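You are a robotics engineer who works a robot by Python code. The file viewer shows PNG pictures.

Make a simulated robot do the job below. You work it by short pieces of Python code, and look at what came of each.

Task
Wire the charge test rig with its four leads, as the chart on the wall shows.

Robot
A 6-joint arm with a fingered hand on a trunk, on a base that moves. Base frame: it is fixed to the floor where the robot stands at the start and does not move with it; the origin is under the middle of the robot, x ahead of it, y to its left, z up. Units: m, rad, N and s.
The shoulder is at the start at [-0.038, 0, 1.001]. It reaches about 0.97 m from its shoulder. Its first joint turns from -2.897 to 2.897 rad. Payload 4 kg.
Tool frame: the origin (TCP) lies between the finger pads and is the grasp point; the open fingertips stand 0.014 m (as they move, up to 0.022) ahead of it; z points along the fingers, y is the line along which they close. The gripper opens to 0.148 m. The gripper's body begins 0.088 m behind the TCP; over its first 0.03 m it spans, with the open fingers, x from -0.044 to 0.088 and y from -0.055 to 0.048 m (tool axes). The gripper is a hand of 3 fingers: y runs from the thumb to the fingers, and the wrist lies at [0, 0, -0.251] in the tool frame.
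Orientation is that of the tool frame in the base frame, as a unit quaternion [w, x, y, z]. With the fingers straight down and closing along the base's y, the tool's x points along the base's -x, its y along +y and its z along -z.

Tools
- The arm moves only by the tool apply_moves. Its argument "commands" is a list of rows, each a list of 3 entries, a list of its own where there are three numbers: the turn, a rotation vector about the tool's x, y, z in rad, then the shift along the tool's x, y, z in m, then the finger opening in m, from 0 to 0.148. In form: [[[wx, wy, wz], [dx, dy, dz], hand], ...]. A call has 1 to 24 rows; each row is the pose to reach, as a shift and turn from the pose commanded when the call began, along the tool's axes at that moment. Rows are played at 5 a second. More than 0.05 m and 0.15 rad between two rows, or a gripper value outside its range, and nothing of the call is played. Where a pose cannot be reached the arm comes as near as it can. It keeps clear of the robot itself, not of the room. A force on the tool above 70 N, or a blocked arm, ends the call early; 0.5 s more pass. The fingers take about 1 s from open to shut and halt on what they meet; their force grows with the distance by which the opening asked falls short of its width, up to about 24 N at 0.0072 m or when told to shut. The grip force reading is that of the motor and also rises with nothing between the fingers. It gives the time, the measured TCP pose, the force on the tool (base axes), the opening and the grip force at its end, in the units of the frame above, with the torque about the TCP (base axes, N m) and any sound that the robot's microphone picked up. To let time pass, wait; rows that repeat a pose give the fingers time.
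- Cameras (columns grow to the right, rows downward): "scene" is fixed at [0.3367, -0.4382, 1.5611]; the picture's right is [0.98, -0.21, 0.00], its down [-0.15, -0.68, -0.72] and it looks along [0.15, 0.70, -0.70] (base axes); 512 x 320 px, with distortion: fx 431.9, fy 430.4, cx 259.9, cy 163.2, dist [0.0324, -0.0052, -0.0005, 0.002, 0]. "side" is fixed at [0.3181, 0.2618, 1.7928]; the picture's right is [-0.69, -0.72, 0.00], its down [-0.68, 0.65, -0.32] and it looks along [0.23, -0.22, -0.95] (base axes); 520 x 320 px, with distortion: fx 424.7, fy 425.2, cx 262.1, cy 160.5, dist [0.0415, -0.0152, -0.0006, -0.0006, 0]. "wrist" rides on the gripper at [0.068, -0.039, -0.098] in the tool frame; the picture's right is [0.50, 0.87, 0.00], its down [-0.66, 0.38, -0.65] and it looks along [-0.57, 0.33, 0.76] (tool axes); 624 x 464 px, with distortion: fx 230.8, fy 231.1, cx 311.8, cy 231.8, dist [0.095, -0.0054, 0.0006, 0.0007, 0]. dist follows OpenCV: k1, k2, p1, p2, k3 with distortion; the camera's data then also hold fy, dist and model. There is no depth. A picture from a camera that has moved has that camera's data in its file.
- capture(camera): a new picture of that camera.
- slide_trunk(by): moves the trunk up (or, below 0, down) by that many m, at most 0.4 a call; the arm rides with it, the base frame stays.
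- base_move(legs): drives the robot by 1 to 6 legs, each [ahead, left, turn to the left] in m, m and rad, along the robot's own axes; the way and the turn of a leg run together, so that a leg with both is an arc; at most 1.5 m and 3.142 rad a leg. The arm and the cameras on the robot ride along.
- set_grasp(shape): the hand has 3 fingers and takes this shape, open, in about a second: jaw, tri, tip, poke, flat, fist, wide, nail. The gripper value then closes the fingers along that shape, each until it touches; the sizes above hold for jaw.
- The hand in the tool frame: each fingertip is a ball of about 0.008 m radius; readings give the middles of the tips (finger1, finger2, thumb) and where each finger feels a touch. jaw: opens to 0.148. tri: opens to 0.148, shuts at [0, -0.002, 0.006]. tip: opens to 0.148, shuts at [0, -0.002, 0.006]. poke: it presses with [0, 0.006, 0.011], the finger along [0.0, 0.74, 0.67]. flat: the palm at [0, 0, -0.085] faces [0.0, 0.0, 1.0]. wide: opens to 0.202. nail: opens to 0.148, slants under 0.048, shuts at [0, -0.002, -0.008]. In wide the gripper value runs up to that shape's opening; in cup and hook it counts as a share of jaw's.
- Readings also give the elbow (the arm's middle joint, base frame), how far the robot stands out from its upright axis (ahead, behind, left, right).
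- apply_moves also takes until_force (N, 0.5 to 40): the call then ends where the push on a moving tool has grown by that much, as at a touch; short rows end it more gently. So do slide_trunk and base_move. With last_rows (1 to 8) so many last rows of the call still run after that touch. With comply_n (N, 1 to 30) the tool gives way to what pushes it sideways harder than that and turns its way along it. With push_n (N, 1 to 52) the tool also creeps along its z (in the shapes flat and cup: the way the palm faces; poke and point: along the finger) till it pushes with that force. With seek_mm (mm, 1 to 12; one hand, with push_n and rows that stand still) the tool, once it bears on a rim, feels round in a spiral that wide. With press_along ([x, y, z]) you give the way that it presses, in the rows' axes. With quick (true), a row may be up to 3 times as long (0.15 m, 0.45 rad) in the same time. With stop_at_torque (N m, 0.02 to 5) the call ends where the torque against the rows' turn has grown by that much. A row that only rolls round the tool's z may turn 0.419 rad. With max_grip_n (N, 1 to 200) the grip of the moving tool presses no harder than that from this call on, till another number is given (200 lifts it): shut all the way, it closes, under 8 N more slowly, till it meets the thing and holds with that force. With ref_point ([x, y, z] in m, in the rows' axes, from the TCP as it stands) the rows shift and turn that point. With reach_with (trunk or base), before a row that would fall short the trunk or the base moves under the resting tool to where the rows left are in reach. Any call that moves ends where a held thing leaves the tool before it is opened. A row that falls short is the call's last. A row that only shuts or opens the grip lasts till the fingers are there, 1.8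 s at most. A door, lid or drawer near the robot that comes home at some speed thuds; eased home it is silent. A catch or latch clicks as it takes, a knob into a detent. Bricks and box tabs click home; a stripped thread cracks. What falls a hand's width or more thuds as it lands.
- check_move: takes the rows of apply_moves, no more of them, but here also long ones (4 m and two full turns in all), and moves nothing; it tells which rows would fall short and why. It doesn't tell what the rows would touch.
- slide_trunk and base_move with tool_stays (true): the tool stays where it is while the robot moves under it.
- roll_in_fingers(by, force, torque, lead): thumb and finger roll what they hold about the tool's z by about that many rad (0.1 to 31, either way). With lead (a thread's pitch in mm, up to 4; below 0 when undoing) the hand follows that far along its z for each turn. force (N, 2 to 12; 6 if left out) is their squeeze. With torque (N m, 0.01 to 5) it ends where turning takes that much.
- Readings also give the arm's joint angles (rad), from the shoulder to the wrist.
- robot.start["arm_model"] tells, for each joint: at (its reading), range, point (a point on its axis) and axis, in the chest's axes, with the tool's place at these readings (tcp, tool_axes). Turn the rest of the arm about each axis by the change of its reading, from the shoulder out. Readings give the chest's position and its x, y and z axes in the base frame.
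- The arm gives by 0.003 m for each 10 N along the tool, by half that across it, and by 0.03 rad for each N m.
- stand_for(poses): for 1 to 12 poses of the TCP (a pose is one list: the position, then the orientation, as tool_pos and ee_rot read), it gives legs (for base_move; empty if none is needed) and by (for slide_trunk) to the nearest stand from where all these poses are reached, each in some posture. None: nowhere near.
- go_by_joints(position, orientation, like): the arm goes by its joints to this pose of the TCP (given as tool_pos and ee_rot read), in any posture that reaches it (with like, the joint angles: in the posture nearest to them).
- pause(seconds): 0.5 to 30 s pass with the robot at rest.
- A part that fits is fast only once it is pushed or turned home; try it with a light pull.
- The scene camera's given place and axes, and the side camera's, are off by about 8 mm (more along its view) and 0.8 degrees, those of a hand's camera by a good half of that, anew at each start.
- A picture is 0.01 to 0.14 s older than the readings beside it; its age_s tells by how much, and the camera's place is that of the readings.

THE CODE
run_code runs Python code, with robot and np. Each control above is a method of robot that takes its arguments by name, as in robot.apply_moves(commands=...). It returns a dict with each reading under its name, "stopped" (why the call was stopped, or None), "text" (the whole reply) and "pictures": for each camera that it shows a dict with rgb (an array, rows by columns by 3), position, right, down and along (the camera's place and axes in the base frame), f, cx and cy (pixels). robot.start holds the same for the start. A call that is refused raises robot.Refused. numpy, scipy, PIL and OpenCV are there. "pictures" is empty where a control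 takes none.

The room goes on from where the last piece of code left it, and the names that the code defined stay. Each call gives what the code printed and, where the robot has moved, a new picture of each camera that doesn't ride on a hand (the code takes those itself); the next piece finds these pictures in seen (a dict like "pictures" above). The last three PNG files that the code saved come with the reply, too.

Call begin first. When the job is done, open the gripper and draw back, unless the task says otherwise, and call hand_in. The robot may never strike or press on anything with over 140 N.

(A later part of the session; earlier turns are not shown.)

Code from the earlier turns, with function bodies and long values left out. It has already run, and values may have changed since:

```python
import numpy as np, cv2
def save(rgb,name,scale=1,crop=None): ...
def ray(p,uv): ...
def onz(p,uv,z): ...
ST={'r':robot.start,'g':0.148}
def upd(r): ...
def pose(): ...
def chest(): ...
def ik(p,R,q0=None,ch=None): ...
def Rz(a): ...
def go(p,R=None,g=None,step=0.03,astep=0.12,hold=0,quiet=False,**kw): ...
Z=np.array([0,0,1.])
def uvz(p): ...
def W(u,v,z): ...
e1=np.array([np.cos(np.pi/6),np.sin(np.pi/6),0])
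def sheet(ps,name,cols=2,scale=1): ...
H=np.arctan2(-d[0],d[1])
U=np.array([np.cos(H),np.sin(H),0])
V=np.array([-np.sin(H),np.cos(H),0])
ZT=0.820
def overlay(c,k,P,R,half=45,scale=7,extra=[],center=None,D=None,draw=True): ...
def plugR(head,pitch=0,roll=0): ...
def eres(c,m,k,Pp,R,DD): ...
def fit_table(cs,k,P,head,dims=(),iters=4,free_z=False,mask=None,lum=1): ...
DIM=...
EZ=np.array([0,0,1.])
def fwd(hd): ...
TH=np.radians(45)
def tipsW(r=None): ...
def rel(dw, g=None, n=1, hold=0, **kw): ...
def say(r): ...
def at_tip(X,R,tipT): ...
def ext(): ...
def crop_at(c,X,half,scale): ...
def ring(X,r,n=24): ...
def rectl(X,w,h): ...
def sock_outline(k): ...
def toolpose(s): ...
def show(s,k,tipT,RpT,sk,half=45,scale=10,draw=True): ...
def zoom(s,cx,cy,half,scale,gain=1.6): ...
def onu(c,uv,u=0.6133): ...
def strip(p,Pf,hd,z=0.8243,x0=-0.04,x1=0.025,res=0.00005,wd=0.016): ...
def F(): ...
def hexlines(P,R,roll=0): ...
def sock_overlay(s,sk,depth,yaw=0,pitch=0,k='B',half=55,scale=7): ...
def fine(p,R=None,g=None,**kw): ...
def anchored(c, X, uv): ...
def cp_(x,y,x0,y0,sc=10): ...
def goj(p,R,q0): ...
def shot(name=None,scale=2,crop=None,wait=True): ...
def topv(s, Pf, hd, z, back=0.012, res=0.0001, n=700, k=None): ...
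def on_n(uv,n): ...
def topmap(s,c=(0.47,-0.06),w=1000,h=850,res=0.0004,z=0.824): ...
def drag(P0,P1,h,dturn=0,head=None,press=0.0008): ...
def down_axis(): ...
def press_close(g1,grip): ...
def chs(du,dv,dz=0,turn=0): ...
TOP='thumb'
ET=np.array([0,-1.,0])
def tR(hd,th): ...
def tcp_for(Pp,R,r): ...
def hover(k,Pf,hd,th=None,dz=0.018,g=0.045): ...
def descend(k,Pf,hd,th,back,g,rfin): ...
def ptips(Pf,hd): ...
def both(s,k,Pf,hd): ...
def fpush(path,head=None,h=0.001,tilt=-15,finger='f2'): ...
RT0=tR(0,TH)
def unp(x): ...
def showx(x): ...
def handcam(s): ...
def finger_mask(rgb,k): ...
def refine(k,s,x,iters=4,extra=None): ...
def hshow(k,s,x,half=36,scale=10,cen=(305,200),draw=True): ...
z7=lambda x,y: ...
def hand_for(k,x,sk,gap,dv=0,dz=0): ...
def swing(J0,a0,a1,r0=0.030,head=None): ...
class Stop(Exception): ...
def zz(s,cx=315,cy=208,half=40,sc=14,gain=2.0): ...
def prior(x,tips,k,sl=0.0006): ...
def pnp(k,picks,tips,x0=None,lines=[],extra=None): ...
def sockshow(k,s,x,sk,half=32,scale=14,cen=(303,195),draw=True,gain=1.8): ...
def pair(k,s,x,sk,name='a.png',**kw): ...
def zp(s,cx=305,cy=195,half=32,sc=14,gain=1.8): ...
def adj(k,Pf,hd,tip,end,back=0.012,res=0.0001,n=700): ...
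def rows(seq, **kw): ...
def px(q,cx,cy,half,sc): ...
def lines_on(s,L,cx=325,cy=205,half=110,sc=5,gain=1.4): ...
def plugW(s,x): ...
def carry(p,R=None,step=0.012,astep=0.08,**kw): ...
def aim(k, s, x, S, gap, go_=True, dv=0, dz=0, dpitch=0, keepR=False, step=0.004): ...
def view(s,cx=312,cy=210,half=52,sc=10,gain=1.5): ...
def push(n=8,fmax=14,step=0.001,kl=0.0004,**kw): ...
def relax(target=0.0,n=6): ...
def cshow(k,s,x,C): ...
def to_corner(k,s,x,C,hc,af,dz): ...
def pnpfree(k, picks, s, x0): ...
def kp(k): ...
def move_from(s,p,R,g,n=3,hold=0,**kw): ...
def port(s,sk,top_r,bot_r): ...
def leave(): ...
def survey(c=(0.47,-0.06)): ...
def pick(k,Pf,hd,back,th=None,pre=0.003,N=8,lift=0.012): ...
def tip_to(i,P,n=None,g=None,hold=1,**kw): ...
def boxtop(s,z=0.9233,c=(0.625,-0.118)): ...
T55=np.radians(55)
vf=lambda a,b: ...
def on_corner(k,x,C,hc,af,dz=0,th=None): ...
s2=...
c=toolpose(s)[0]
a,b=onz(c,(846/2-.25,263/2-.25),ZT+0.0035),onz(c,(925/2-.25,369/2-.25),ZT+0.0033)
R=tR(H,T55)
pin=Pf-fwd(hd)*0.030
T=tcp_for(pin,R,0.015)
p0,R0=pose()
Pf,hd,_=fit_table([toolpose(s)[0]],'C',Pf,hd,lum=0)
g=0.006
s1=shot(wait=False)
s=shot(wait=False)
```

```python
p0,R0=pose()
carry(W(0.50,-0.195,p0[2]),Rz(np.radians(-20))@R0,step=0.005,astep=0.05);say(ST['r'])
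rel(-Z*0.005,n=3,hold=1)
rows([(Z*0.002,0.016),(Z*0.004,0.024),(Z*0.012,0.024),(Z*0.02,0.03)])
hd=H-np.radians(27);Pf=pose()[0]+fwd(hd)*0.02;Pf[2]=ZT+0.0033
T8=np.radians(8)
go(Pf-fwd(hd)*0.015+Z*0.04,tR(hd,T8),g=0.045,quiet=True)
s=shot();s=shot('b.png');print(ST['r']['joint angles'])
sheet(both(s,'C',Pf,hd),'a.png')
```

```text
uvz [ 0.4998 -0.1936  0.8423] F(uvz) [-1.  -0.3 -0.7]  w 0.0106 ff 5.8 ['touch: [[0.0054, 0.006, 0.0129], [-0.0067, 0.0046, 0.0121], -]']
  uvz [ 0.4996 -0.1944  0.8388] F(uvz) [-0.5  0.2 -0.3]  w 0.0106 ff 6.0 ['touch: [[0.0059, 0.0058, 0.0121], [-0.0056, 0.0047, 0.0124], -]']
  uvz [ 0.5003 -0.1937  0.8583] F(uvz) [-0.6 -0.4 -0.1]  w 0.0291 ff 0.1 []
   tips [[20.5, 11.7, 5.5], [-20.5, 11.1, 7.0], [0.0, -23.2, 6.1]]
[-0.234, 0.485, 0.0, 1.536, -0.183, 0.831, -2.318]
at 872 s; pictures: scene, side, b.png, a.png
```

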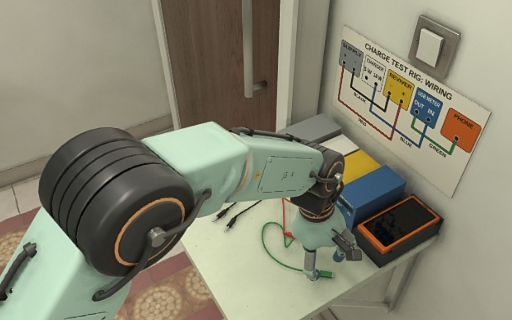

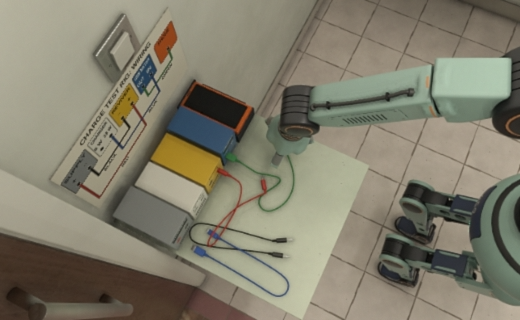

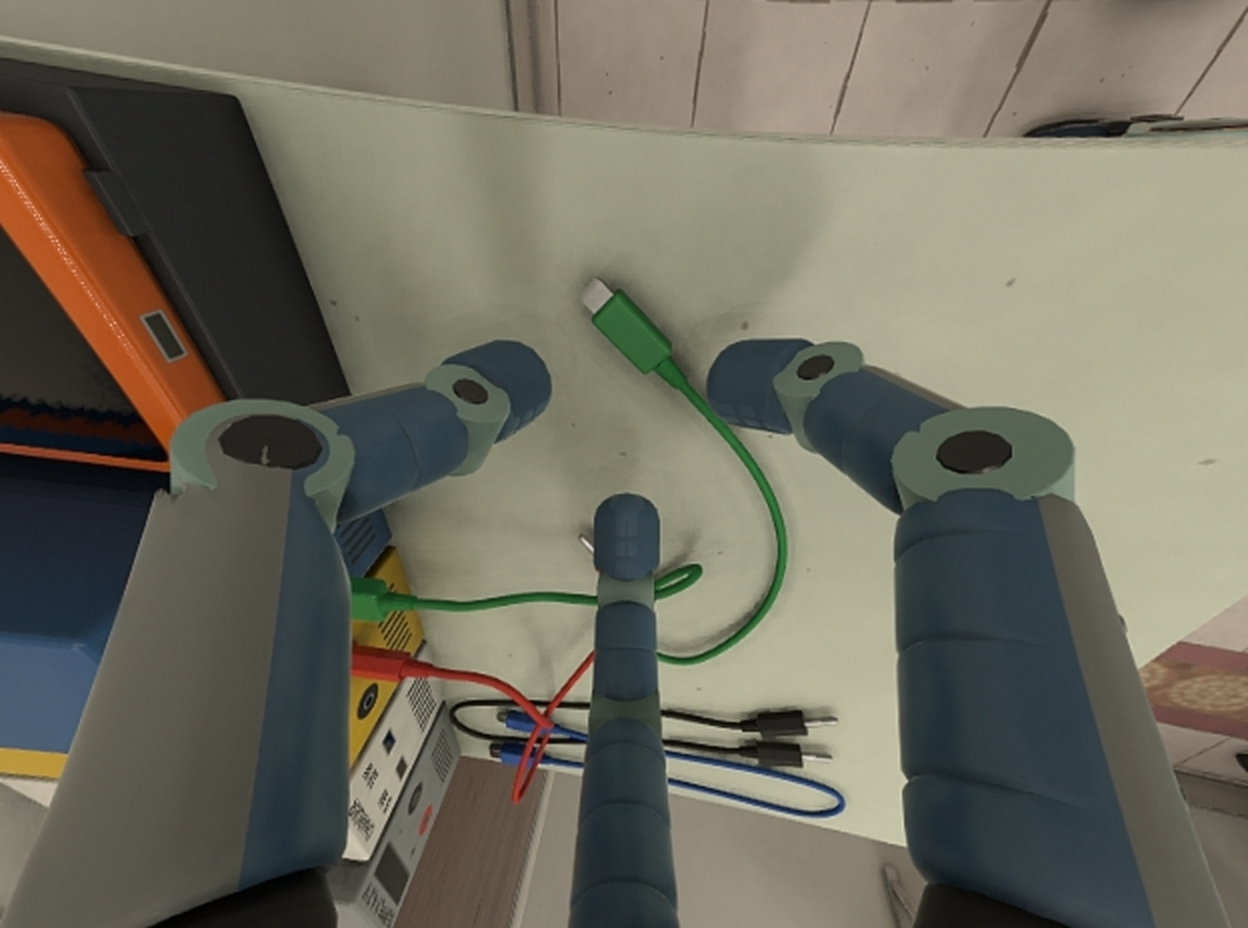

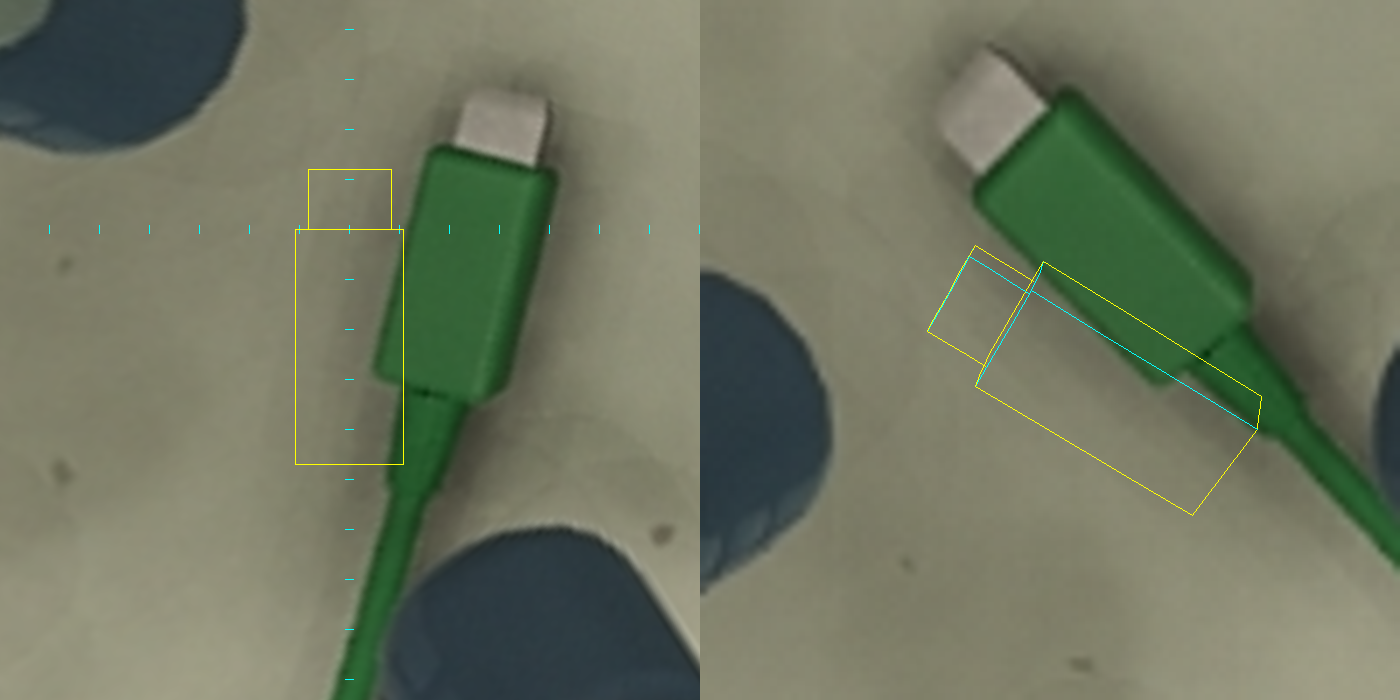

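```python
import inspect
names='go rel rows carry move_from tip_to goj ik pose say upd shot ext crop_at save sheet zoom view px toolpose proj ray onz onu survey topmap topv both adj fit_table hover descend pick ptips tipsW toolR tR tcp_for fwd plugR fpush swing kp pnp pnpfree hshow unp plugW hand_for pair port aim push relax leave on_corner to_corner cshow lines_on boxtop'.split()
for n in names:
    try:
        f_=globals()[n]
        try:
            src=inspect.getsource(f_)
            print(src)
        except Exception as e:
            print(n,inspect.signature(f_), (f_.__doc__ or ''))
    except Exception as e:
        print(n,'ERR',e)
print(Pf,hd,uvz(Pf) if len(Pf)==3 else None)
print(DIM)
```

```text
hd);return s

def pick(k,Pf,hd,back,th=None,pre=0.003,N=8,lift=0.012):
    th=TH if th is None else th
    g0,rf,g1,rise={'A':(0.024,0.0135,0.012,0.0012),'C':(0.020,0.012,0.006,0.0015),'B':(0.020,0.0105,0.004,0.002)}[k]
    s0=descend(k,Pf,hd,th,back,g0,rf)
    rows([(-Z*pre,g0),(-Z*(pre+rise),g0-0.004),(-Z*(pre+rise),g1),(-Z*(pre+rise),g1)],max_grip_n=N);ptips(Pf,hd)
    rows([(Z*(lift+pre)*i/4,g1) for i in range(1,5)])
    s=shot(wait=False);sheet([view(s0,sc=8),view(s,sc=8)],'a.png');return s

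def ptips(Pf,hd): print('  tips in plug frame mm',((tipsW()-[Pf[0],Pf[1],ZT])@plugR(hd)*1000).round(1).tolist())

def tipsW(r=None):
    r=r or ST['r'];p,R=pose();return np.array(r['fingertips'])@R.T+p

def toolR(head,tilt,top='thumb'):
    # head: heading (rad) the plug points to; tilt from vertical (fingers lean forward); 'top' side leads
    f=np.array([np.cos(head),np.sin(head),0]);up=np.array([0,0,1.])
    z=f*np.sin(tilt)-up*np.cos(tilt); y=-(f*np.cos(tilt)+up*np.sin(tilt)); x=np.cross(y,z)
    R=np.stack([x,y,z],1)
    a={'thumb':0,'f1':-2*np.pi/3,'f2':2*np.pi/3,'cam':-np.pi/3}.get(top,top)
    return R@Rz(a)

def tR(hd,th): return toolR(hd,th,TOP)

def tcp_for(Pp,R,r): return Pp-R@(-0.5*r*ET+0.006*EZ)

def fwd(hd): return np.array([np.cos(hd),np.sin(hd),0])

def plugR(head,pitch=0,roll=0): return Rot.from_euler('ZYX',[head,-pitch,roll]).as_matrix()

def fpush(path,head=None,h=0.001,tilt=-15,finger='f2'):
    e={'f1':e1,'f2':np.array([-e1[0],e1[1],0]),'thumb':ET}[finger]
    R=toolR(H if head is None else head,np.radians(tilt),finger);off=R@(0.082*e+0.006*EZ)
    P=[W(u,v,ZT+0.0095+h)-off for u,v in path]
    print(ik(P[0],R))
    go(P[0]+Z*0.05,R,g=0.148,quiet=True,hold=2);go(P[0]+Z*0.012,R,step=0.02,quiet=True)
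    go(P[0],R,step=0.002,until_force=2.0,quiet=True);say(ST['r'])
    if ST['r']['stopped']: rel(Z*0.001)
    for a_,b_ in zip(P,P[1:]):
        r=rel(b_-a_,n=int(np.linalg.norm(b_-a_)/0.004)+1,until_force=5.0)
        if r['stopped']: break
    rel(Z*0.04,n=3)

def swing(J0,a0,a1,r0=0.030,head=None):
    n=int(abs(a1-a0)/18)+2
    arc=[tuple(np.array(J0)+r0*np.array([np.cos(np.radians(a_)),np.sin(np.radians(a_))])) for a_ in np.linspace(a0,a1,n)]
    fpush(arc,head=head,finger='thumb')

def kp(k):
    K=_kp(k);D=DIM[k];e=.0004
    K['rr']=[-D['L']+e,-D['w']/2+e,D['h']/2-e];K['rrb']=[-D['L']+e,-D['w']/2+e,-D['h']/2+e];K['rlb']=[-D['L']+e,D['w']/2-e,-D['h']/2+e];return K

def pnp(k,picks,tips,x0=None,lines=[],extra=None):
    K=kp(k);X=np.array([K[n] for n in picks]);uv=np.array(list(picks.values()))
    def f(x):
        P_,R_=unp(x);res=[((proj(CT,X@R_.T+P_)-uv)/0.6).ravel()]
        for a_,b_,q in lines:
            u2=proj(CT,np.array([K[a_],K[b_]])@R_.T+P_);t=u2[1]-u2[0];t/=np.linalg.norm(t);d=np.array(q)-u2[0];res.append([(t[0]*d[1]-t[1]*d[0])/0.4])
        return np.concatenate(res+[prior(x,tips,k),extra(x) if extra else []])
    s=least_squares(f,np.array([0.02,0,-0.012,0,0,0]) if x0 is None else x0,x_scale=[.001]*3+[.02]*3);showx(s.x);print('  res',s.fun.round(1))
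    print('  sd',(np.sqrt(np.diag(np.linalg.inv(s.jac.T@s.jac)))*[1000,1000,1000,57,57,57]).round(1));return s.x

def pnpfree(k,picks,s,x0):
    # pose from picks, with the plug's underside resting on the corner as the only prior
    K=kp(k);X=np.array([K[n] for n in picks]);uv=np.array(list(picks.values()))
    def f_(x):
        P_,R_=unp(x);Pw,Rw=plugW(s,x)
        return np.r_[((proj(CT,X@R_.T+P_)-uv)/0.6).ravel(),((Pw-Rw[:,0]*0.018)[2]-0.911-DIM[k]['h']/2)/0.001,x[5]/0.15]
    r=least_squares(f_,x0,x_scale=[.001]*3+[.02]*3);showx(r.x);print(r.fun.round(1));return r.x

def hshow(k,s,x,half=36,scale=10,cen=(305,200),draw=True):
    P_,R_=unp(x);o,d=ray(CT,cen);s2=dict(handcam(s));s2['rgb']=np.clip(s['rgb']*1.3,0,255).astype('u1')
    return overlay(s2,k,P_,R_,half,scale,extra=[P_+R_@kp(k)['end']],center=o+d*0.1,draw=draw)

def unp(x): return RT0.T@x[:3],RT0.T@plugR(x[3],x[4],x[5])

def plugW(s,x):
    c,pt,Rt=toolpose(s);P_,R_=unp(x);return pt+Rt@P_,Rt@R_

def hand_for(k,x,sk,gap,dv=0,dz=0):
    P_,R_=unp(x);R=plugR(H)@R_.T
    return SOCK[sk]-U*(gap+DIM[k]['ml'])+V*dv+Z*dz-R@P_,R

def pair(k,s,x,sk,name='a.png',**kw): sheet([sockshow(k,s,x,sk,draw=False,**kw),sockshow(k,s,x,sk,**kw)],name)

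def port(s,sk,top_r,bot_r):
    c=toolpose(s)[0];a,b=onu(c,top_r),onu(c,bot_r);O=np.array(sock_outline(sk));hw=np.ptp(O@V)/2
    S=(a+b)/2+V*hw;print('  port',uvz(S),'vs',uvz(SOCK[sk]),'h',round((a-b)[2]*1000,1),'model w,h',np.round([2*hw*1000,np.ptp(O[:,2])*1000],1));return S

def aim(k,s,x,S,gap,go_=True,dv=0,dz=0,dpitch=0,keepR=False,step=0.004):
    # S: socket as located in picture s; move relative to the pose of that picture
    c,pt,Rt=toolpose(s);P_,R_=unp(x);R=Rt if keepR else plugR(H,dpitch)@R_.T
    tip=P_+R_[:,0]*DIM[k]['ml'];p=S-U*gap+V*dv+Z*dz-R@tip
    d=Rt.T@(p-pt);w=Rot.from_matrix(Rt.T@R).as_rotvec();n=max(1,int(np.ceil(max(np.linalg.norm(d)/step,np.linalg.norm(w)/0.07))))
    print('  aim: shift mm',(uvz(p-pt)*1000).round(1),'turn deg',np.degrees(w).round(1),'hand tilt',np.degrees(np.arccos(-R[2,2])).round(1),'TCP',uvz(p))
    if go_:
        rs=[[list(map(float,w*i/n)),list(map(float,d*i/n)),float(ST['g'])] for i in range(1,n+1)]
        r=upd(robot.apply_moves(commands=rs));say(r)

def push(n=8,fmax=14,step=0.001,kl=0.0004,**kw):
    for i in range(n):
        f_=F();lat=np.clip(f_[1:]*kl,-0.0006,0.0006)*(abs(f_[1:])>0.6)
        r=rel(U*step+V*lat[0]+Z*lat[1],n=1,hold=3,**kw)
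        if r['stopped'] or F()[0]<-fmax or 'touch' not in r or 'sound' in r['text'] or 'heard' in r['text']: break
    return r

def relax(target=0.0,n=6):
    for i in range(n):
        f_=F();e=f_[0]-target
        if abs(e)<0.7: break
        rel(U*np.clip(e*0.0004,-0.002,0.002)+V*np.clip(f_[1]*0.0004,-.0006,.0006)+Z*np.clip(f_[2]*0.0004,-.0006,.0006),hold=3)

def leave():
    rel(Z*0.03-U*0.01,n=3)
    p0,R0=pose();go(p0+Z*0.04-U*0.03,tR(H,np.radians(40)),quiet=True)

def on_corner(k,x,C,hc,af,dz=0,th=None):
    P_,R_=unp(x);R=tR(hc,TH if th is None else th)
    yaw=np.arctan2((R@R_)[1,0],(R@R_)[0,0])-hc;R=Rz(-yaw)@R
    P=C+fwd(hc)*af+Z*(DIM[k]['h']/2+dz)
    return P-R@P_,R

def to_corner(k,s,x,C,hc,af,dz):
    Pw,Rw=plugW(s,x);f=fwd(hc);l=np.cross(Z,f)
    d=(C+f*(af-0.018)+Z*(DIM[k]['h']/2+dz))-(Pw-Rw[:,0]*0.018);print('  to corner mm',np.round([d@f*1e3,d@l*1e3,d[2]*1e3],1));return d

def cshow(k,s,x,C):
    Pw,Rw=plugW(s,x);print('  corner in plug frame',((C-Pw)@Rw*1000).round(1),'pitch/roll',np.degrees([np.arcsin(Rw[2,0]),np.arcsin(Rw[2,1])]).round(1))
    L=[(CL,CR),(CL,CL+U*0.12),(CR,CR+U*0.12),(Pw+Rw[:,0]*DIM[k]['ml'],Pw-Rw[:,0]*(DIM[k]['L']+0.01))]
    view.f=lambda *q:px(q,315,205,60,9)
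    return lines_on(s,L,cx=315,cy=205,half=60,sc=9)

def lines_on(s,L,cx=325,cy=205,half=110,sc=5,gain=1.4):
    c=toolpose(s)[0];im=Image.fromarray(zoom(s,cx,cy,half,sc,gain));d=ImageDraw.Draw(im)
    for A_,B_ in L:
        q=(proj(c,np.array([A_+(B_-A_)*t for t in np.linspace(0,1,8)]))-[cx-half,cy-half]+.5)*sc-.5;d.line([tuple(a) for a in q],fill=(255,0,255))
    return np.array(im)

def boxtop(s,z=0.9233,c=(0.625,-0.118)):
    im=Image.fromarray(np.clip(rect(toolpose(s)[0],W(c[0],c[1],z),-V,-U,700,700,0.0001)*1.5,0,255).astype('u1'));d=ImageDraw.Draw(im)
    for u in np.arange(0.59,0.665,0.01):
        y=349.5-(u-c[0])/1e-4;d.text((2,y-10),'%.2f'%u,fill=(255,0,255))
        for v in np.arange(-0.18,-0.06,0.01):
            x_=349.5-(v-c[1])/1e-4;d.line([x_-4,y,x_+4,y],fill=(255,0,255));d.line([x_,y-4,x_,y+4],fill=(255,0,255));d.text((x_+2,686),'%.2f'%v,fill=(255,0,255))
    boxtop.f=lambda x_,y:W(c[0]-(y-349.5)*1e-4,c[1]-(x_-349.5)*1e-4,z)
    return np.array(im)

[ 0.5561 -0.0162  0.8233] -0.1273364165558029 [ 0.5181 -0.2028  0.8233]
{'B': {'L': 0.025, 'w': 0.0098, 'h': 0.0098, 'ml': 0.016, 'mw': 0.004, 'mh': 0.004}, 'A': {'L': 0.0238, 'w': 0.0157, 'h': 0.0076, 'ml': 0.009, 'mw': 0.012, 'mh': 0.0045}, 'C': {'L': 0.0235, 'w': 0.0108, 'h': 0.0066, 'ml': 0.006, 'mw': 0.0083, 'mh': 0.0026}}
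at 872 s; pictures: none, as the robot has not moved
```

```python
print(TOP,ET,e1,EZ,RT0,np.degrees([TH,T55,T8]))
print(ST['r']['text'])
```

```text
thumb [ 0. -1.  0.] [0.866 0.5   0.   ] [0. 0. 1.] [[ 0.     -0.7071  0.7071]
 [-1.      0.      0.    ]
 [ 0.     -0.7071 -0.7071]] [45. 55.  8.]
t: 871.8
tool_pos: [0.5406, -0.0147, 0.8637]
ee_rot: [0.05, -0.658, 0.75, -0.054]
wrist_force: [0.6, -0.4, -0.2]
mean force: [-0.3, 0.34, 0.17]
moment: [0.02, -0.01, 0.02]
gripper_width: 0.0451
finger_force: 0.1
shape: tip
fingertips: [[0.0265, 0.0156, 0.0062], [-0.0271, 0.0146, 0.0062], [0.0002, -0.0302, 0.006]]
joint angles: [-0.234, 0.485, 0.0, 1.536, -0.183, 0.831, -2.318]
elbow: [0.2555, -0.1826, 1.2852]
trunk travel left (down, up): [-0.166, 0.151]
robot x, y, heading: [0.0663, -0.3045, 0.35]
stands out: [0.605, 0.314, 0.348, 0.26]
chest position: [0.0046, -0.3249, 1.0222]
chest axes: [[0.9225, 0.3357, -0.1904], [-0.342, 0.9397, 0.0], [0.1789, 0.0651, 0.9817]]
at 872 s; pictures: none, as the robot has not moved
```

```python
Pf,hd=adj('C',Pf,hd,(508,95),(412,490))
s=shot()
Pf,hd,_=fit_table([toolpose(s)[0]],'C',Pf,hd)
sheet(both(s,'C',Pf,hd),'a.png');save(s['rgb'],'b.png',2)
save(topmap(s,c=(0.50,-0.15),res=0.0003),'c.png')
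```

```text
len 0.0406 uvz [ 0.5179 -0.2187  0.8233] head -40.7
C uvz [ 0.5177 -0.2192  0.8233] head-H -41.9 {} n 55 med 0.36
at 872 s; pictures: scene, side, a.png, b.png, c.png
```

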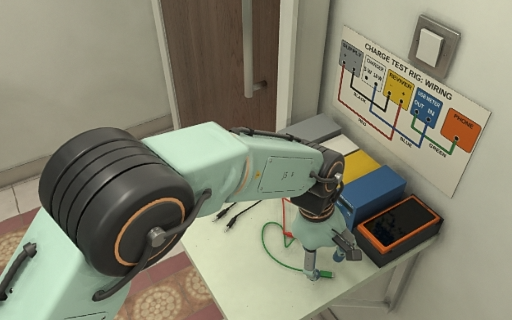

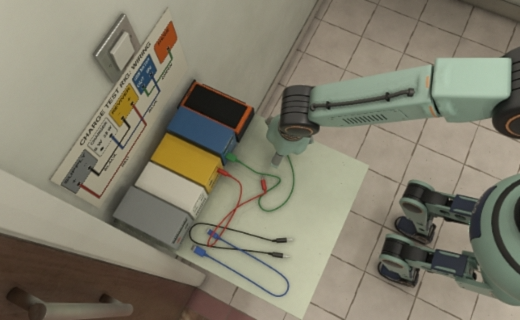

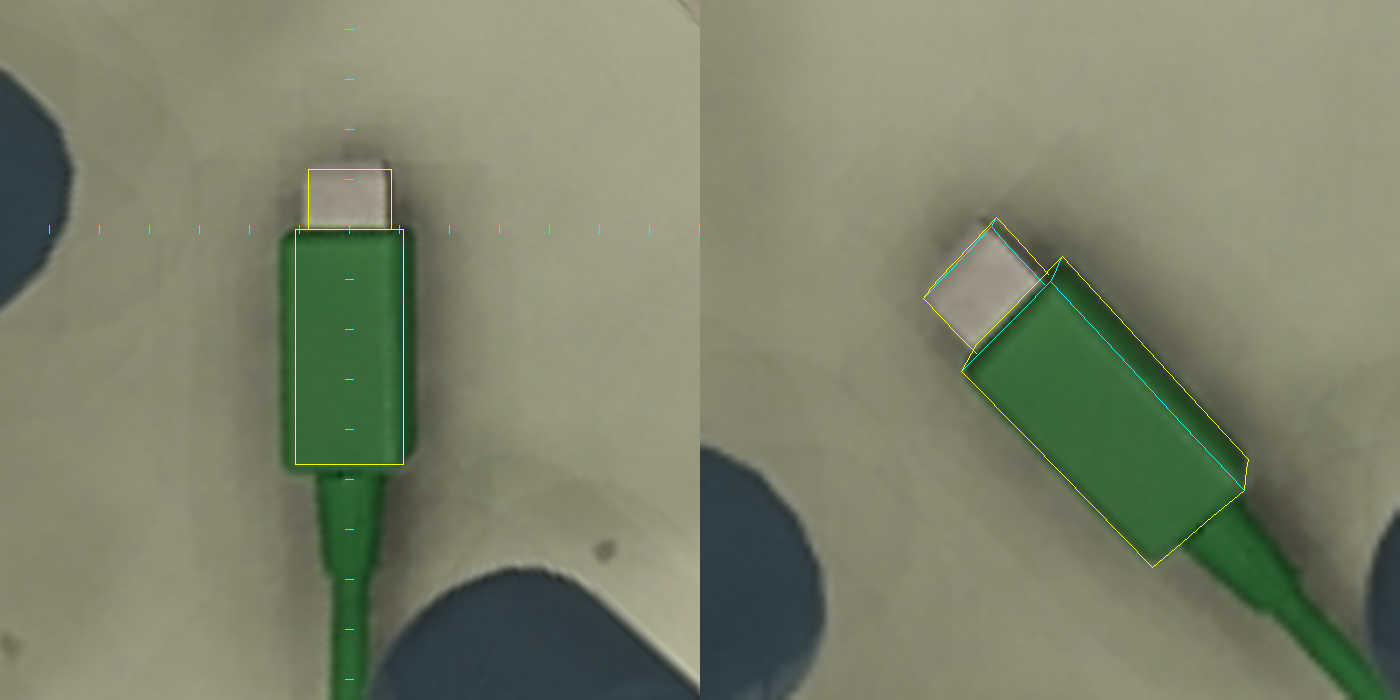

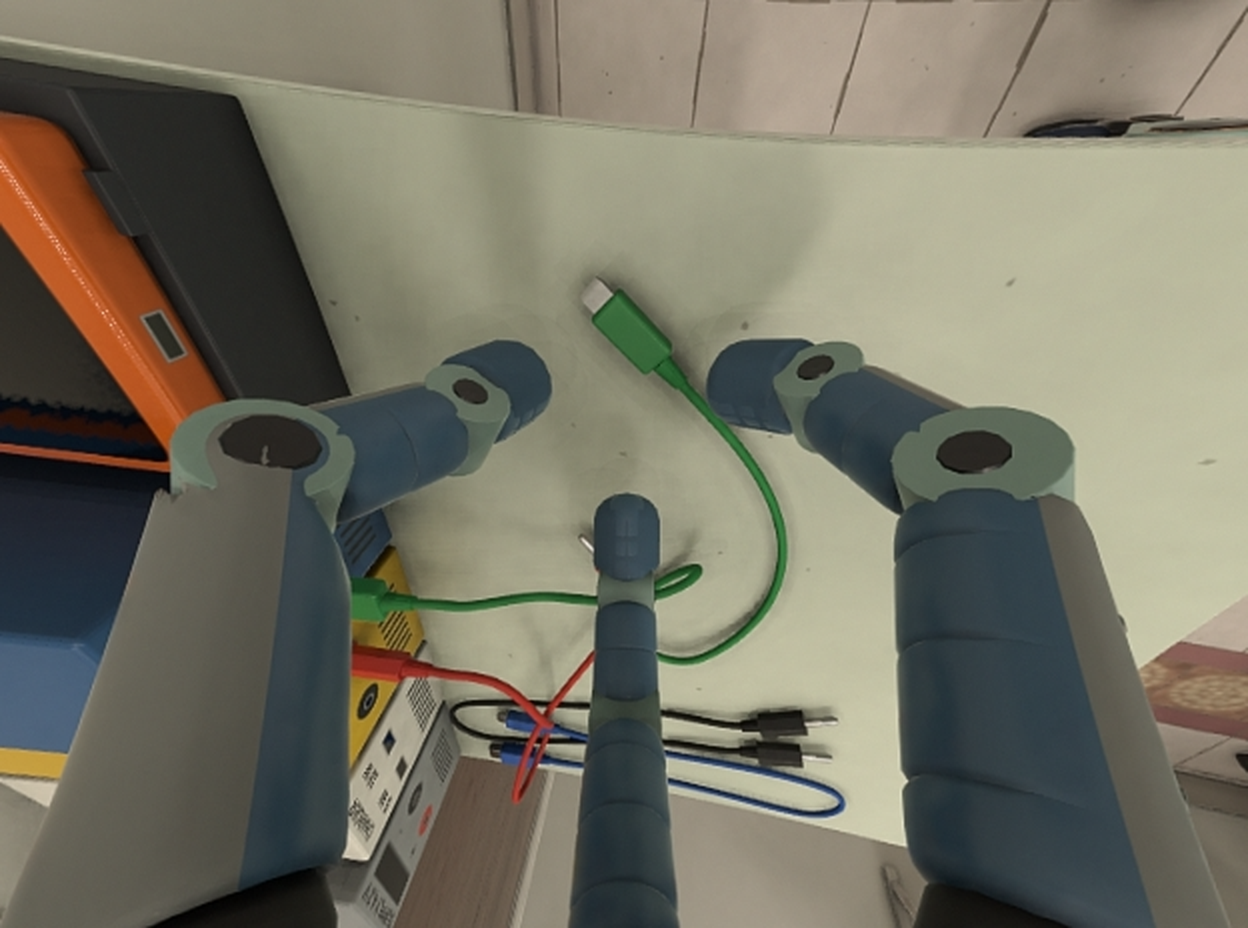

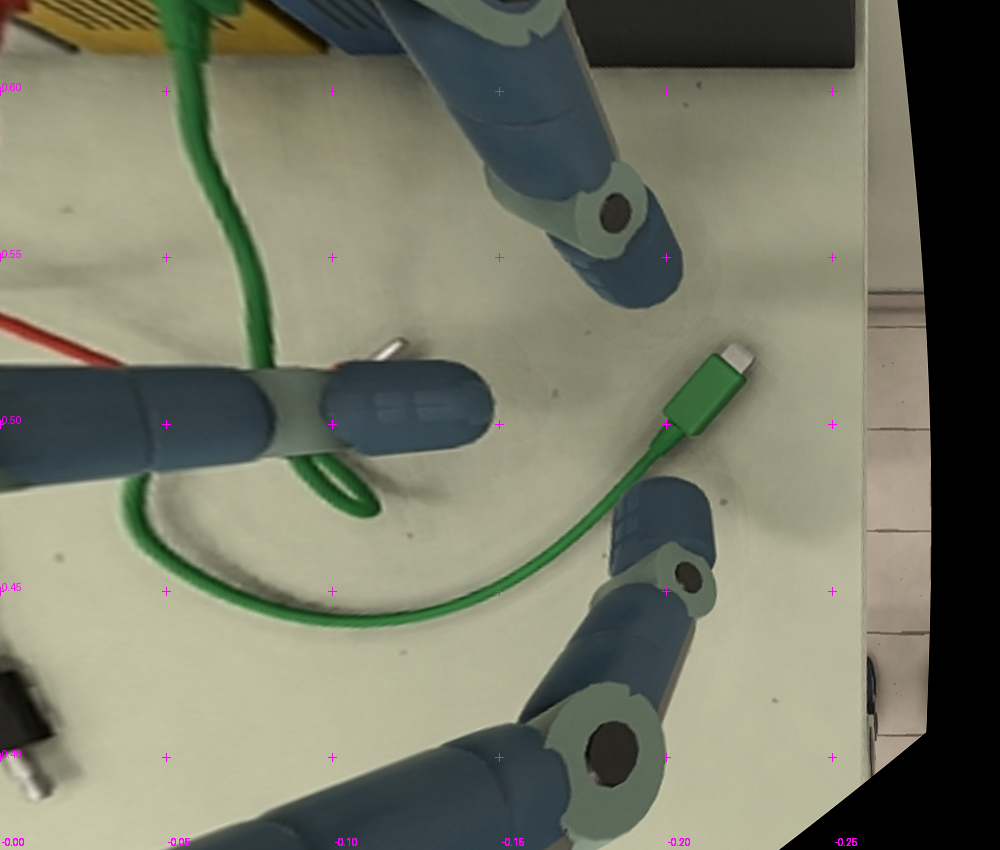

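```python
def mid_to(Pf,hd,back,h,th,g):
    R=tR(hd,th);pin=Pf-fwd(hd)*back;pin[2]=ZT+h
    return tcp_for(pin,R,g/2+0.008),R
g=0.018
T,R=mid_to(Pf,hd,0.0195,0.030,T8,g)
print(ik(T,R))
go(T+Z*0.015,R,g=0.03,quiet=True)
go(T,R,g=0.03,step=0.01,quiet=True)
s=shot();Pf2,hd2,_=fit_table([toolpose(s)[0]],'C',Pf,hd)
ptips(Pf2,hd2);say(ST['r'])
sheet(both(s,'C',Pf2,hd2),'a.png')
```

```text
(array([-0.2156,  0.511 ,  0.    ,  1.5042, -0.2024,  0.8672, -2.0692]), 7.82496251874302e-08)
C uvz [ 0.5181 -0.2194  0.8233] head-H -41.8 {} n 48 med 0.15 
  tips in plug frame mm [[-24.6, -19.7, 29.5], [-24.9, 19.5, 28.6], [10.9, 1.2, 32.3]]
  uvz [ 0.5081 -0.2101  0.8561] F(uvz) [-0.1  0.4  0.1] mean w 0.0284 ff 0.1 []
at 875 s; pictures: scene, side, a.png
```

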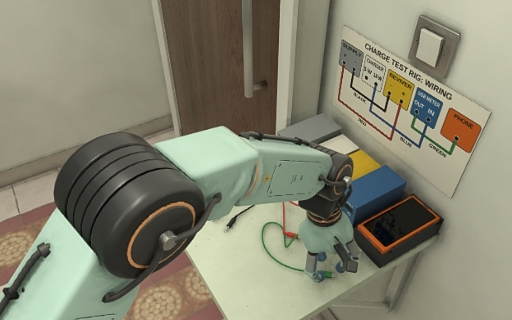

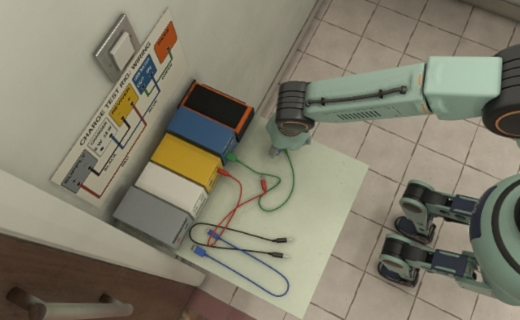

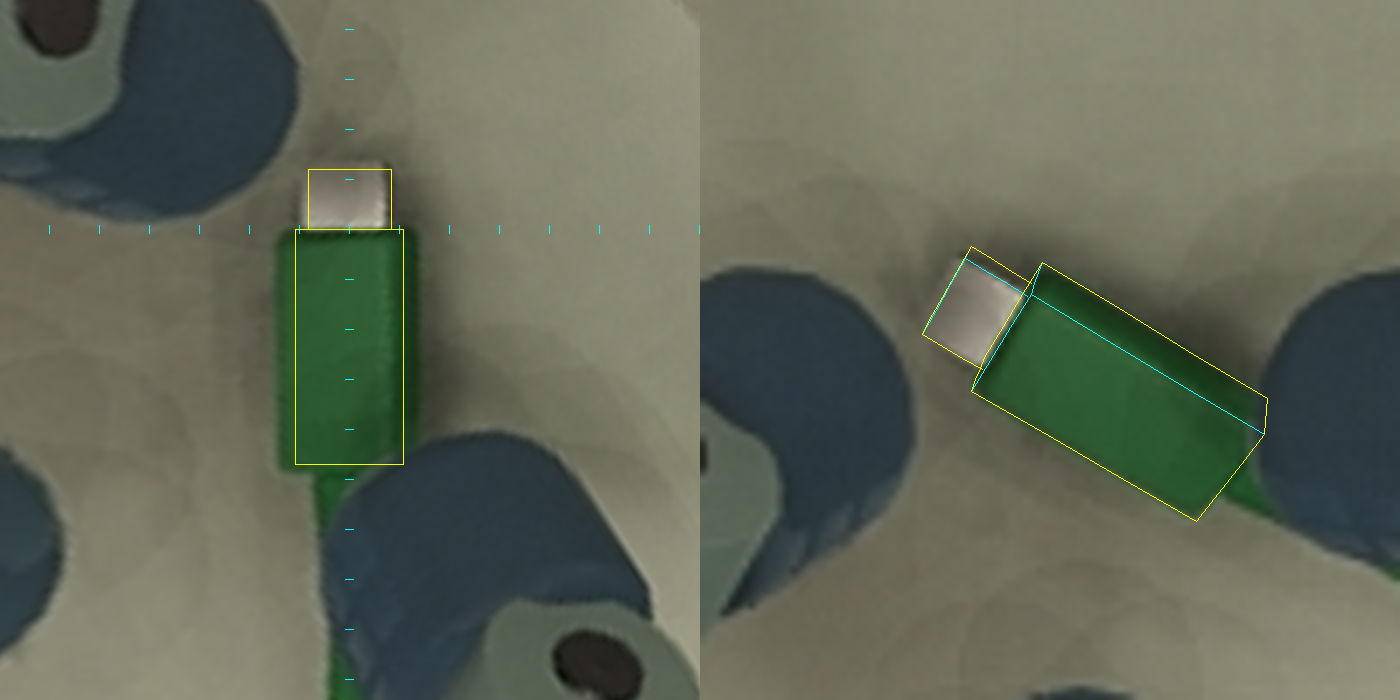

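```python
Pf,hd=Pf2,hd2
T,R=mid_to(Pf,hd,0.0195,0.0135,T8,g)
go(T+Z*0.008,R,g=g,step=0.005,quiet=True,hold=3)
go(T,R,step=0.002,quiet=True,until_force=2.0)
s1=shot();say(ST['r']);ptips(Pf,hd)
rel(-Z*0.002,n=2,until_force=1.5);s2=shot();ptips(Pf,hd);say(ST['r'])
rel(-Z*0.0015,n=2,until_force=1.5);s3=shot();ptips(Pf,hd);say(ST['r'])
sheet([view(q,cx=312,cy=205,half=45,sc=7) for q in (s1,s2,s3)],'a.png',cols=3)
```

```text
uvz [ 0.5081 -0.2111  0.8398] F(uvz) [-0.2  0.1  0.3] mean w 0.0165 ff 0.0 []
  tips in plug frame mm [[-19.9, -15.2, 12.8], [-19.7, 13.5, 12.4], [5.0, -0.7, 16.1]]
  uvz [ 0.5078 -0.2116  0.8381] F(uvz) [-0.4 -0.2 -0.2]  w 0.0165 ff 0.1 []
  tips in plug frame mm [[-19.8, -15.8, 11.0], [-19.6, 12.9, 10.6], [5.2, -1.3, 14.3]]
  uvz [ 0.5078 -0.2116  0.838 ] F(uvz) [ 0.1 -0.   0.1] mean w 0.0165 ff 0.1 []
  uvz [ 0.5078 -0.2102  0.837 ] F(uvz) [ 0.4 -0.6  0.6]  w 0.0165 ff 0.0 ['touch: [-, -, [0.0004, -0.0117, 0.0119]]']
  tips in plug frame mm [[-20.7, -14.7, 9.9], [-20.6, 14.0, 9.5], [4.2, -0.3, 13.2]]
  uvz [ 0.5078 -0.2102  0.8369] F(uvz) [0.  0.1 0.3] mean w 0.0168 ff 0.0 ['touch: [-, -, [-0.0005, -0.0116, 0.0118]]']
at 880 s; pictures: scene, side, a.png
```

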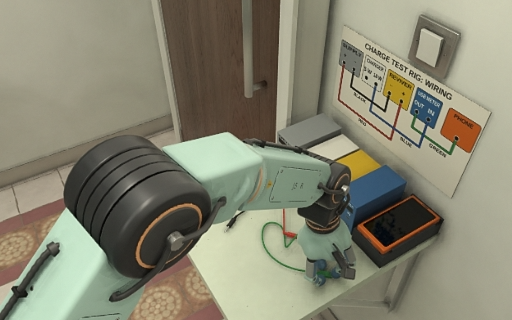

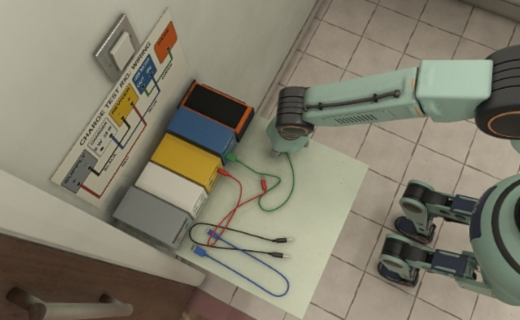

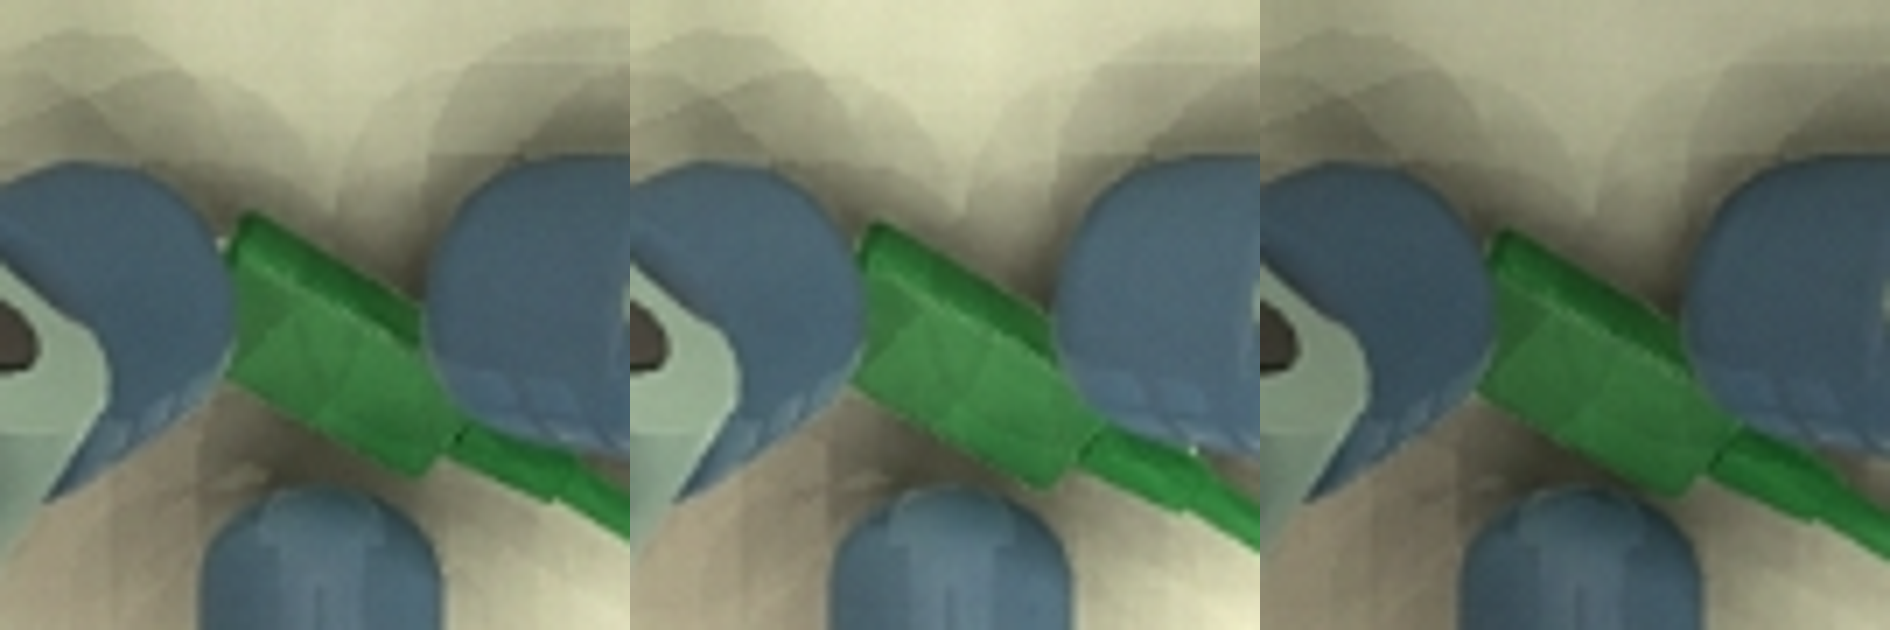

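```python
f=fwd(hd);l=np.cross(Z,f)
def touches(Pf,hd):
    r=ST['r'];p,R=pose()
    out=[]
    for t,c in zip(r.get('touch') or [],r['fingertips']):
        if t is None or isinstance(t,str): out.append('-');continue
        t=np.array(t,float)
        out.append(((( t@R.T+p)-[Pf[0],Pf[1],ZT])@plugR(hd)*1000).round(1).tolist()+[round(float(np.linalg.norm(t-c))*1000,1)])
    print('  touches',out)
print(ST['r'].get('touch'))
rel(f*0.0015,n=2,hold=1);ptips(Pf,hd)
ss=[]
for i in range(3):
    r=rel(-Z*0.0008,n=1,until_force=2.0);ss.append(shot());say(ST['r']);ptips(Pf,hd);touches(Pf,hd)
    if F()[2]>2: break
sheet([view(q,cx=312,cy=205,half=45,sc=7) for q in ss],'a.png',cols=3)
```

```text
[None, None, [-0.0005, -0.0116, 0.0118]]
  uvz [ 0.5082 -0.2111  0.8369] F(uvz) [ 0.4 -0.3 -0.3]  w 0.0167 ff 0.0 []
  tips in plug frame mm [[-19.8, -15.1, 9.9], [-19.6, 13.6, 9.5], [5.1, -0.7, 13.2]]
  uvz [ 0.5082 -0.2111  0.8368] F(uvz) [0.3 0.1 1. ]  w 0.0167 ff 0.0 ['touch: [-, [-0.011, 0.0111, 0.0153], -]', "stopped in row 1: the force on the tool changed by as much as was asked; the commanded pose now lies on the row's line, as far along as the tool got"]
  uvz [ 0.5082 -0.2111  0.8368] F(uvz) [0.  0.2 0. ] mean w 0.0167 ff 0.0 []
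  tips in plug frame mm [[-19.8, -15.1, 9.8], [-19.6, 13.6, 9.4], [5.1, -0.7, 13.1]]
  touches []
  uvz [ 0.5082 -0.2111  0.8368] F(uvz) [0.2 0.  0.1]  w 0.0168 ff 0.0 ["stopped in row 1: the force on the tool changed by as much as was asked; the commanded pose now lies on the row's line, as far along as the tool got"]
  uvz [ 0.5082 -0.2111  0.8368] F(uvz) [-0.1  0.3  0.2] mean w 0.0168 ff 0.1 []
  tips in plug frame mm [[-19.8, -15.1, 9.8], [-20.9, 14.6, 9.9], [5.1, -0.7, 13.1]]
  touches []
  uvz [ 0.5082 -0.2111  0.8367] F(uvz) [-0.  -0.4  0.4]  w 0.017 ff 0.0 ["stopped in row 1: the force on the tool changed by as much as was asked; the commanded pose now lies on the row's line, as far along as the tool got"]
  uvz [ 0.5082 -0.2111  0.8367] F(uvz) [-0.2  0.3  0.4] mean w 0.017 ff 0.0 []
  tips in plug frame mm [[-19.8, -15.1, 9.7], [-21.4, 14.2, 9.4], [5.1, -0.7, 13.0]]
  touches []
at 885 s; pictures: scene, side, a.png
```

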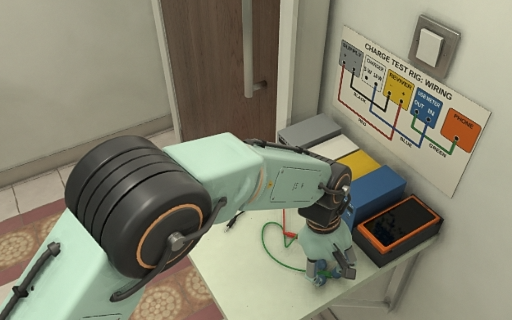

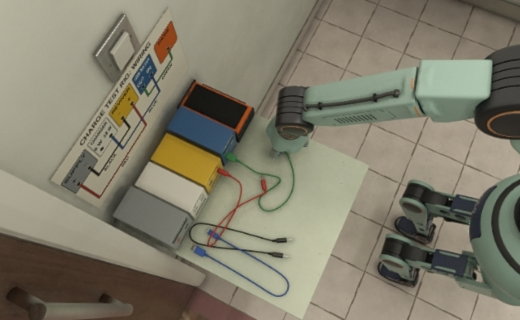

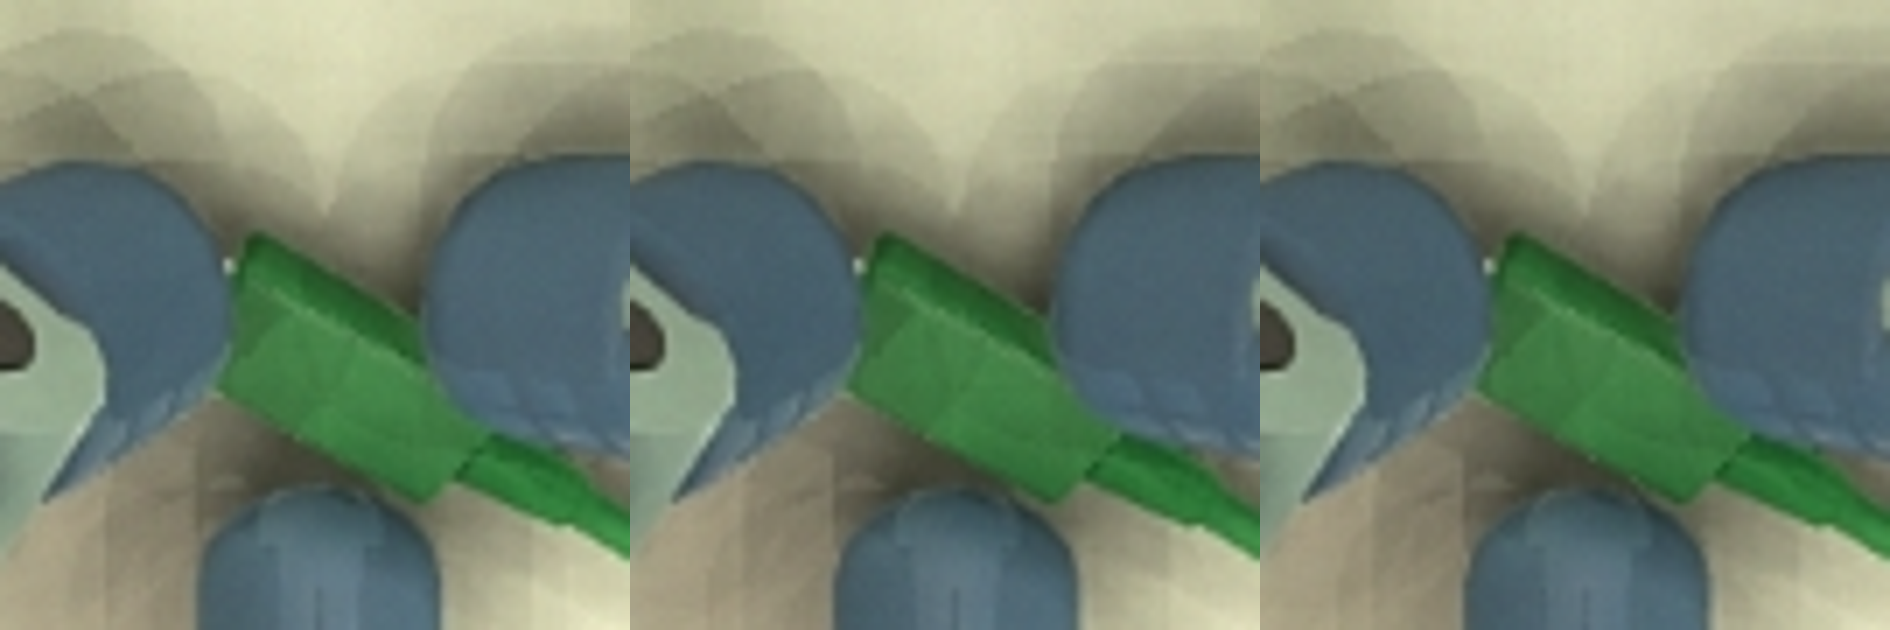

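```python
s=ss[-1];c=toolpose(s)[0];c=dict(c,rgb=np.clip(c['rgb']*1.5,0,255).astype('u1'))
o,d=ray(c,(318,207))
def pitched(Pf,hd,p,dx=0):
    R=plugR(hd,-p);piv=Pf-Z*0.0033+fwd(hd)*dx;return piv+R[:,2]*0.0033,R
ims=[]
for p_ in (0,np.radians(12)):
    P_,R_=pitched(Pf,hd,p_);ims.append(overlay(c,'C',P_,R_,45,8,extra=[P_+R_@kp('C')['end']],center=o+d*0.1))
sheet(ims,'a.png')
```

```text
at 885 s; pictures: a.png
```

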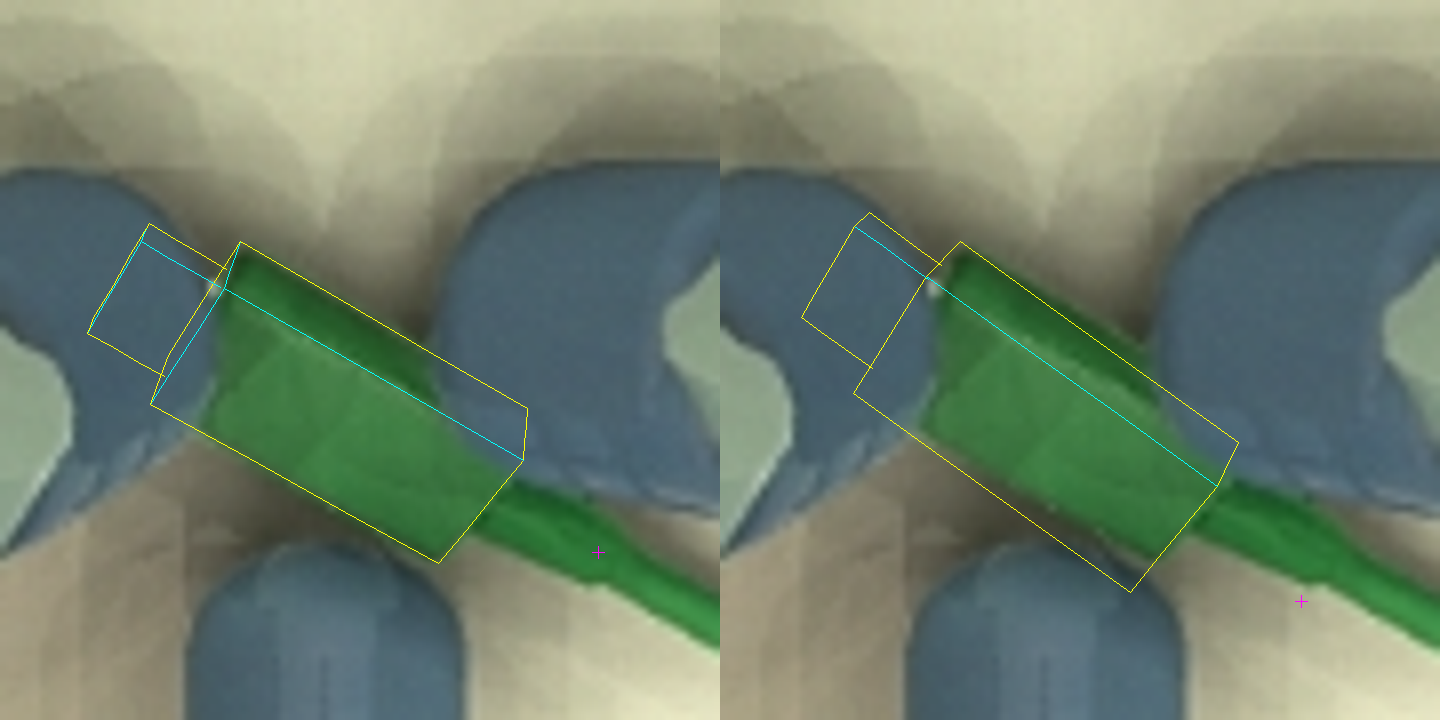

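```python
rel(Z*0.075,n=5)
r=upd(robot.set_grasp(shape='nail'));ST['g']=0.148;print(r['fingertips'])
ss=[]
for g_ in (0.06,0.04,0.03,0.02,0.012):
    rel(Z*0,g=g_,hold=3);print(g_,(np.array(ST['r']['fingertips'])*1000).round(1).tolist());ss.append(shot(wait=False))
sheet([view(q,cx=312,cy=240,half=110,sc=3) for q in ss],'a.png',cols=3)
```

```text
uvz [ 0.5084 -0.2108  0.9117] F(uvz) [-0.7 -0.4 -0.5]  w 0.017 ff 0.0 []
[[0.068, 0.0396, 0.007], [-0.0693, 0.0399, 0.0068], [0.0004, -0.077, 0.0077]]
  uvz [ 0.5086 -0.2108  0.9113] F(uvz) [0. 0. 0.] mean w 0.0588 ff 0.1 []
0.06 [[32.9, 19.2, -0.6], [-33.5, 18.0, -0.5], [-0.2, -37.8, -0.9]]
  uvz [ 0.5086 -0.2109  0.9112] F(uvz) [ 0.1  0.1 -0.1] mean w 0.0396 ff 0.0 []
0.04 [[24.1, 13.7, -7.6], [-23.1, 13.9, -8.8], [0.0, -27.9, -8.0]]
  uvz [ 0.5086 -0.2108  0.9112] F(uvz) [ 0.2 -0.   0.1] mean w 0.0297 ff 0.0 []
0.03 [[19.1, 11.2, -8.4], [-19.0, 12.1, -7.8], [1.4, -23.7, -8.0]]
  uvz [ 0.5086 -0.2108  0.9112] F(uvz) [-0.2 -0.1 -0.3] mean w 0.0199 ff 0.0 []
0.02 [[14.8, 9.3, -8.1], [-15.4, 8.9, -7.9], [-0.2, -18.1, -7.9]]
  uvz [ 0.5086 -0.2109  0.9112] F(uvz) [-0.   0.1 -0.1] mean w 0.012 ff 0.0 []
0.012 [[11.9, 7.2, -9.7], [-10.7, 6.3, -9.3], [-0.5, -13.9, -9.2]]
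at 897 s; pictures: scene, side, a.png
```

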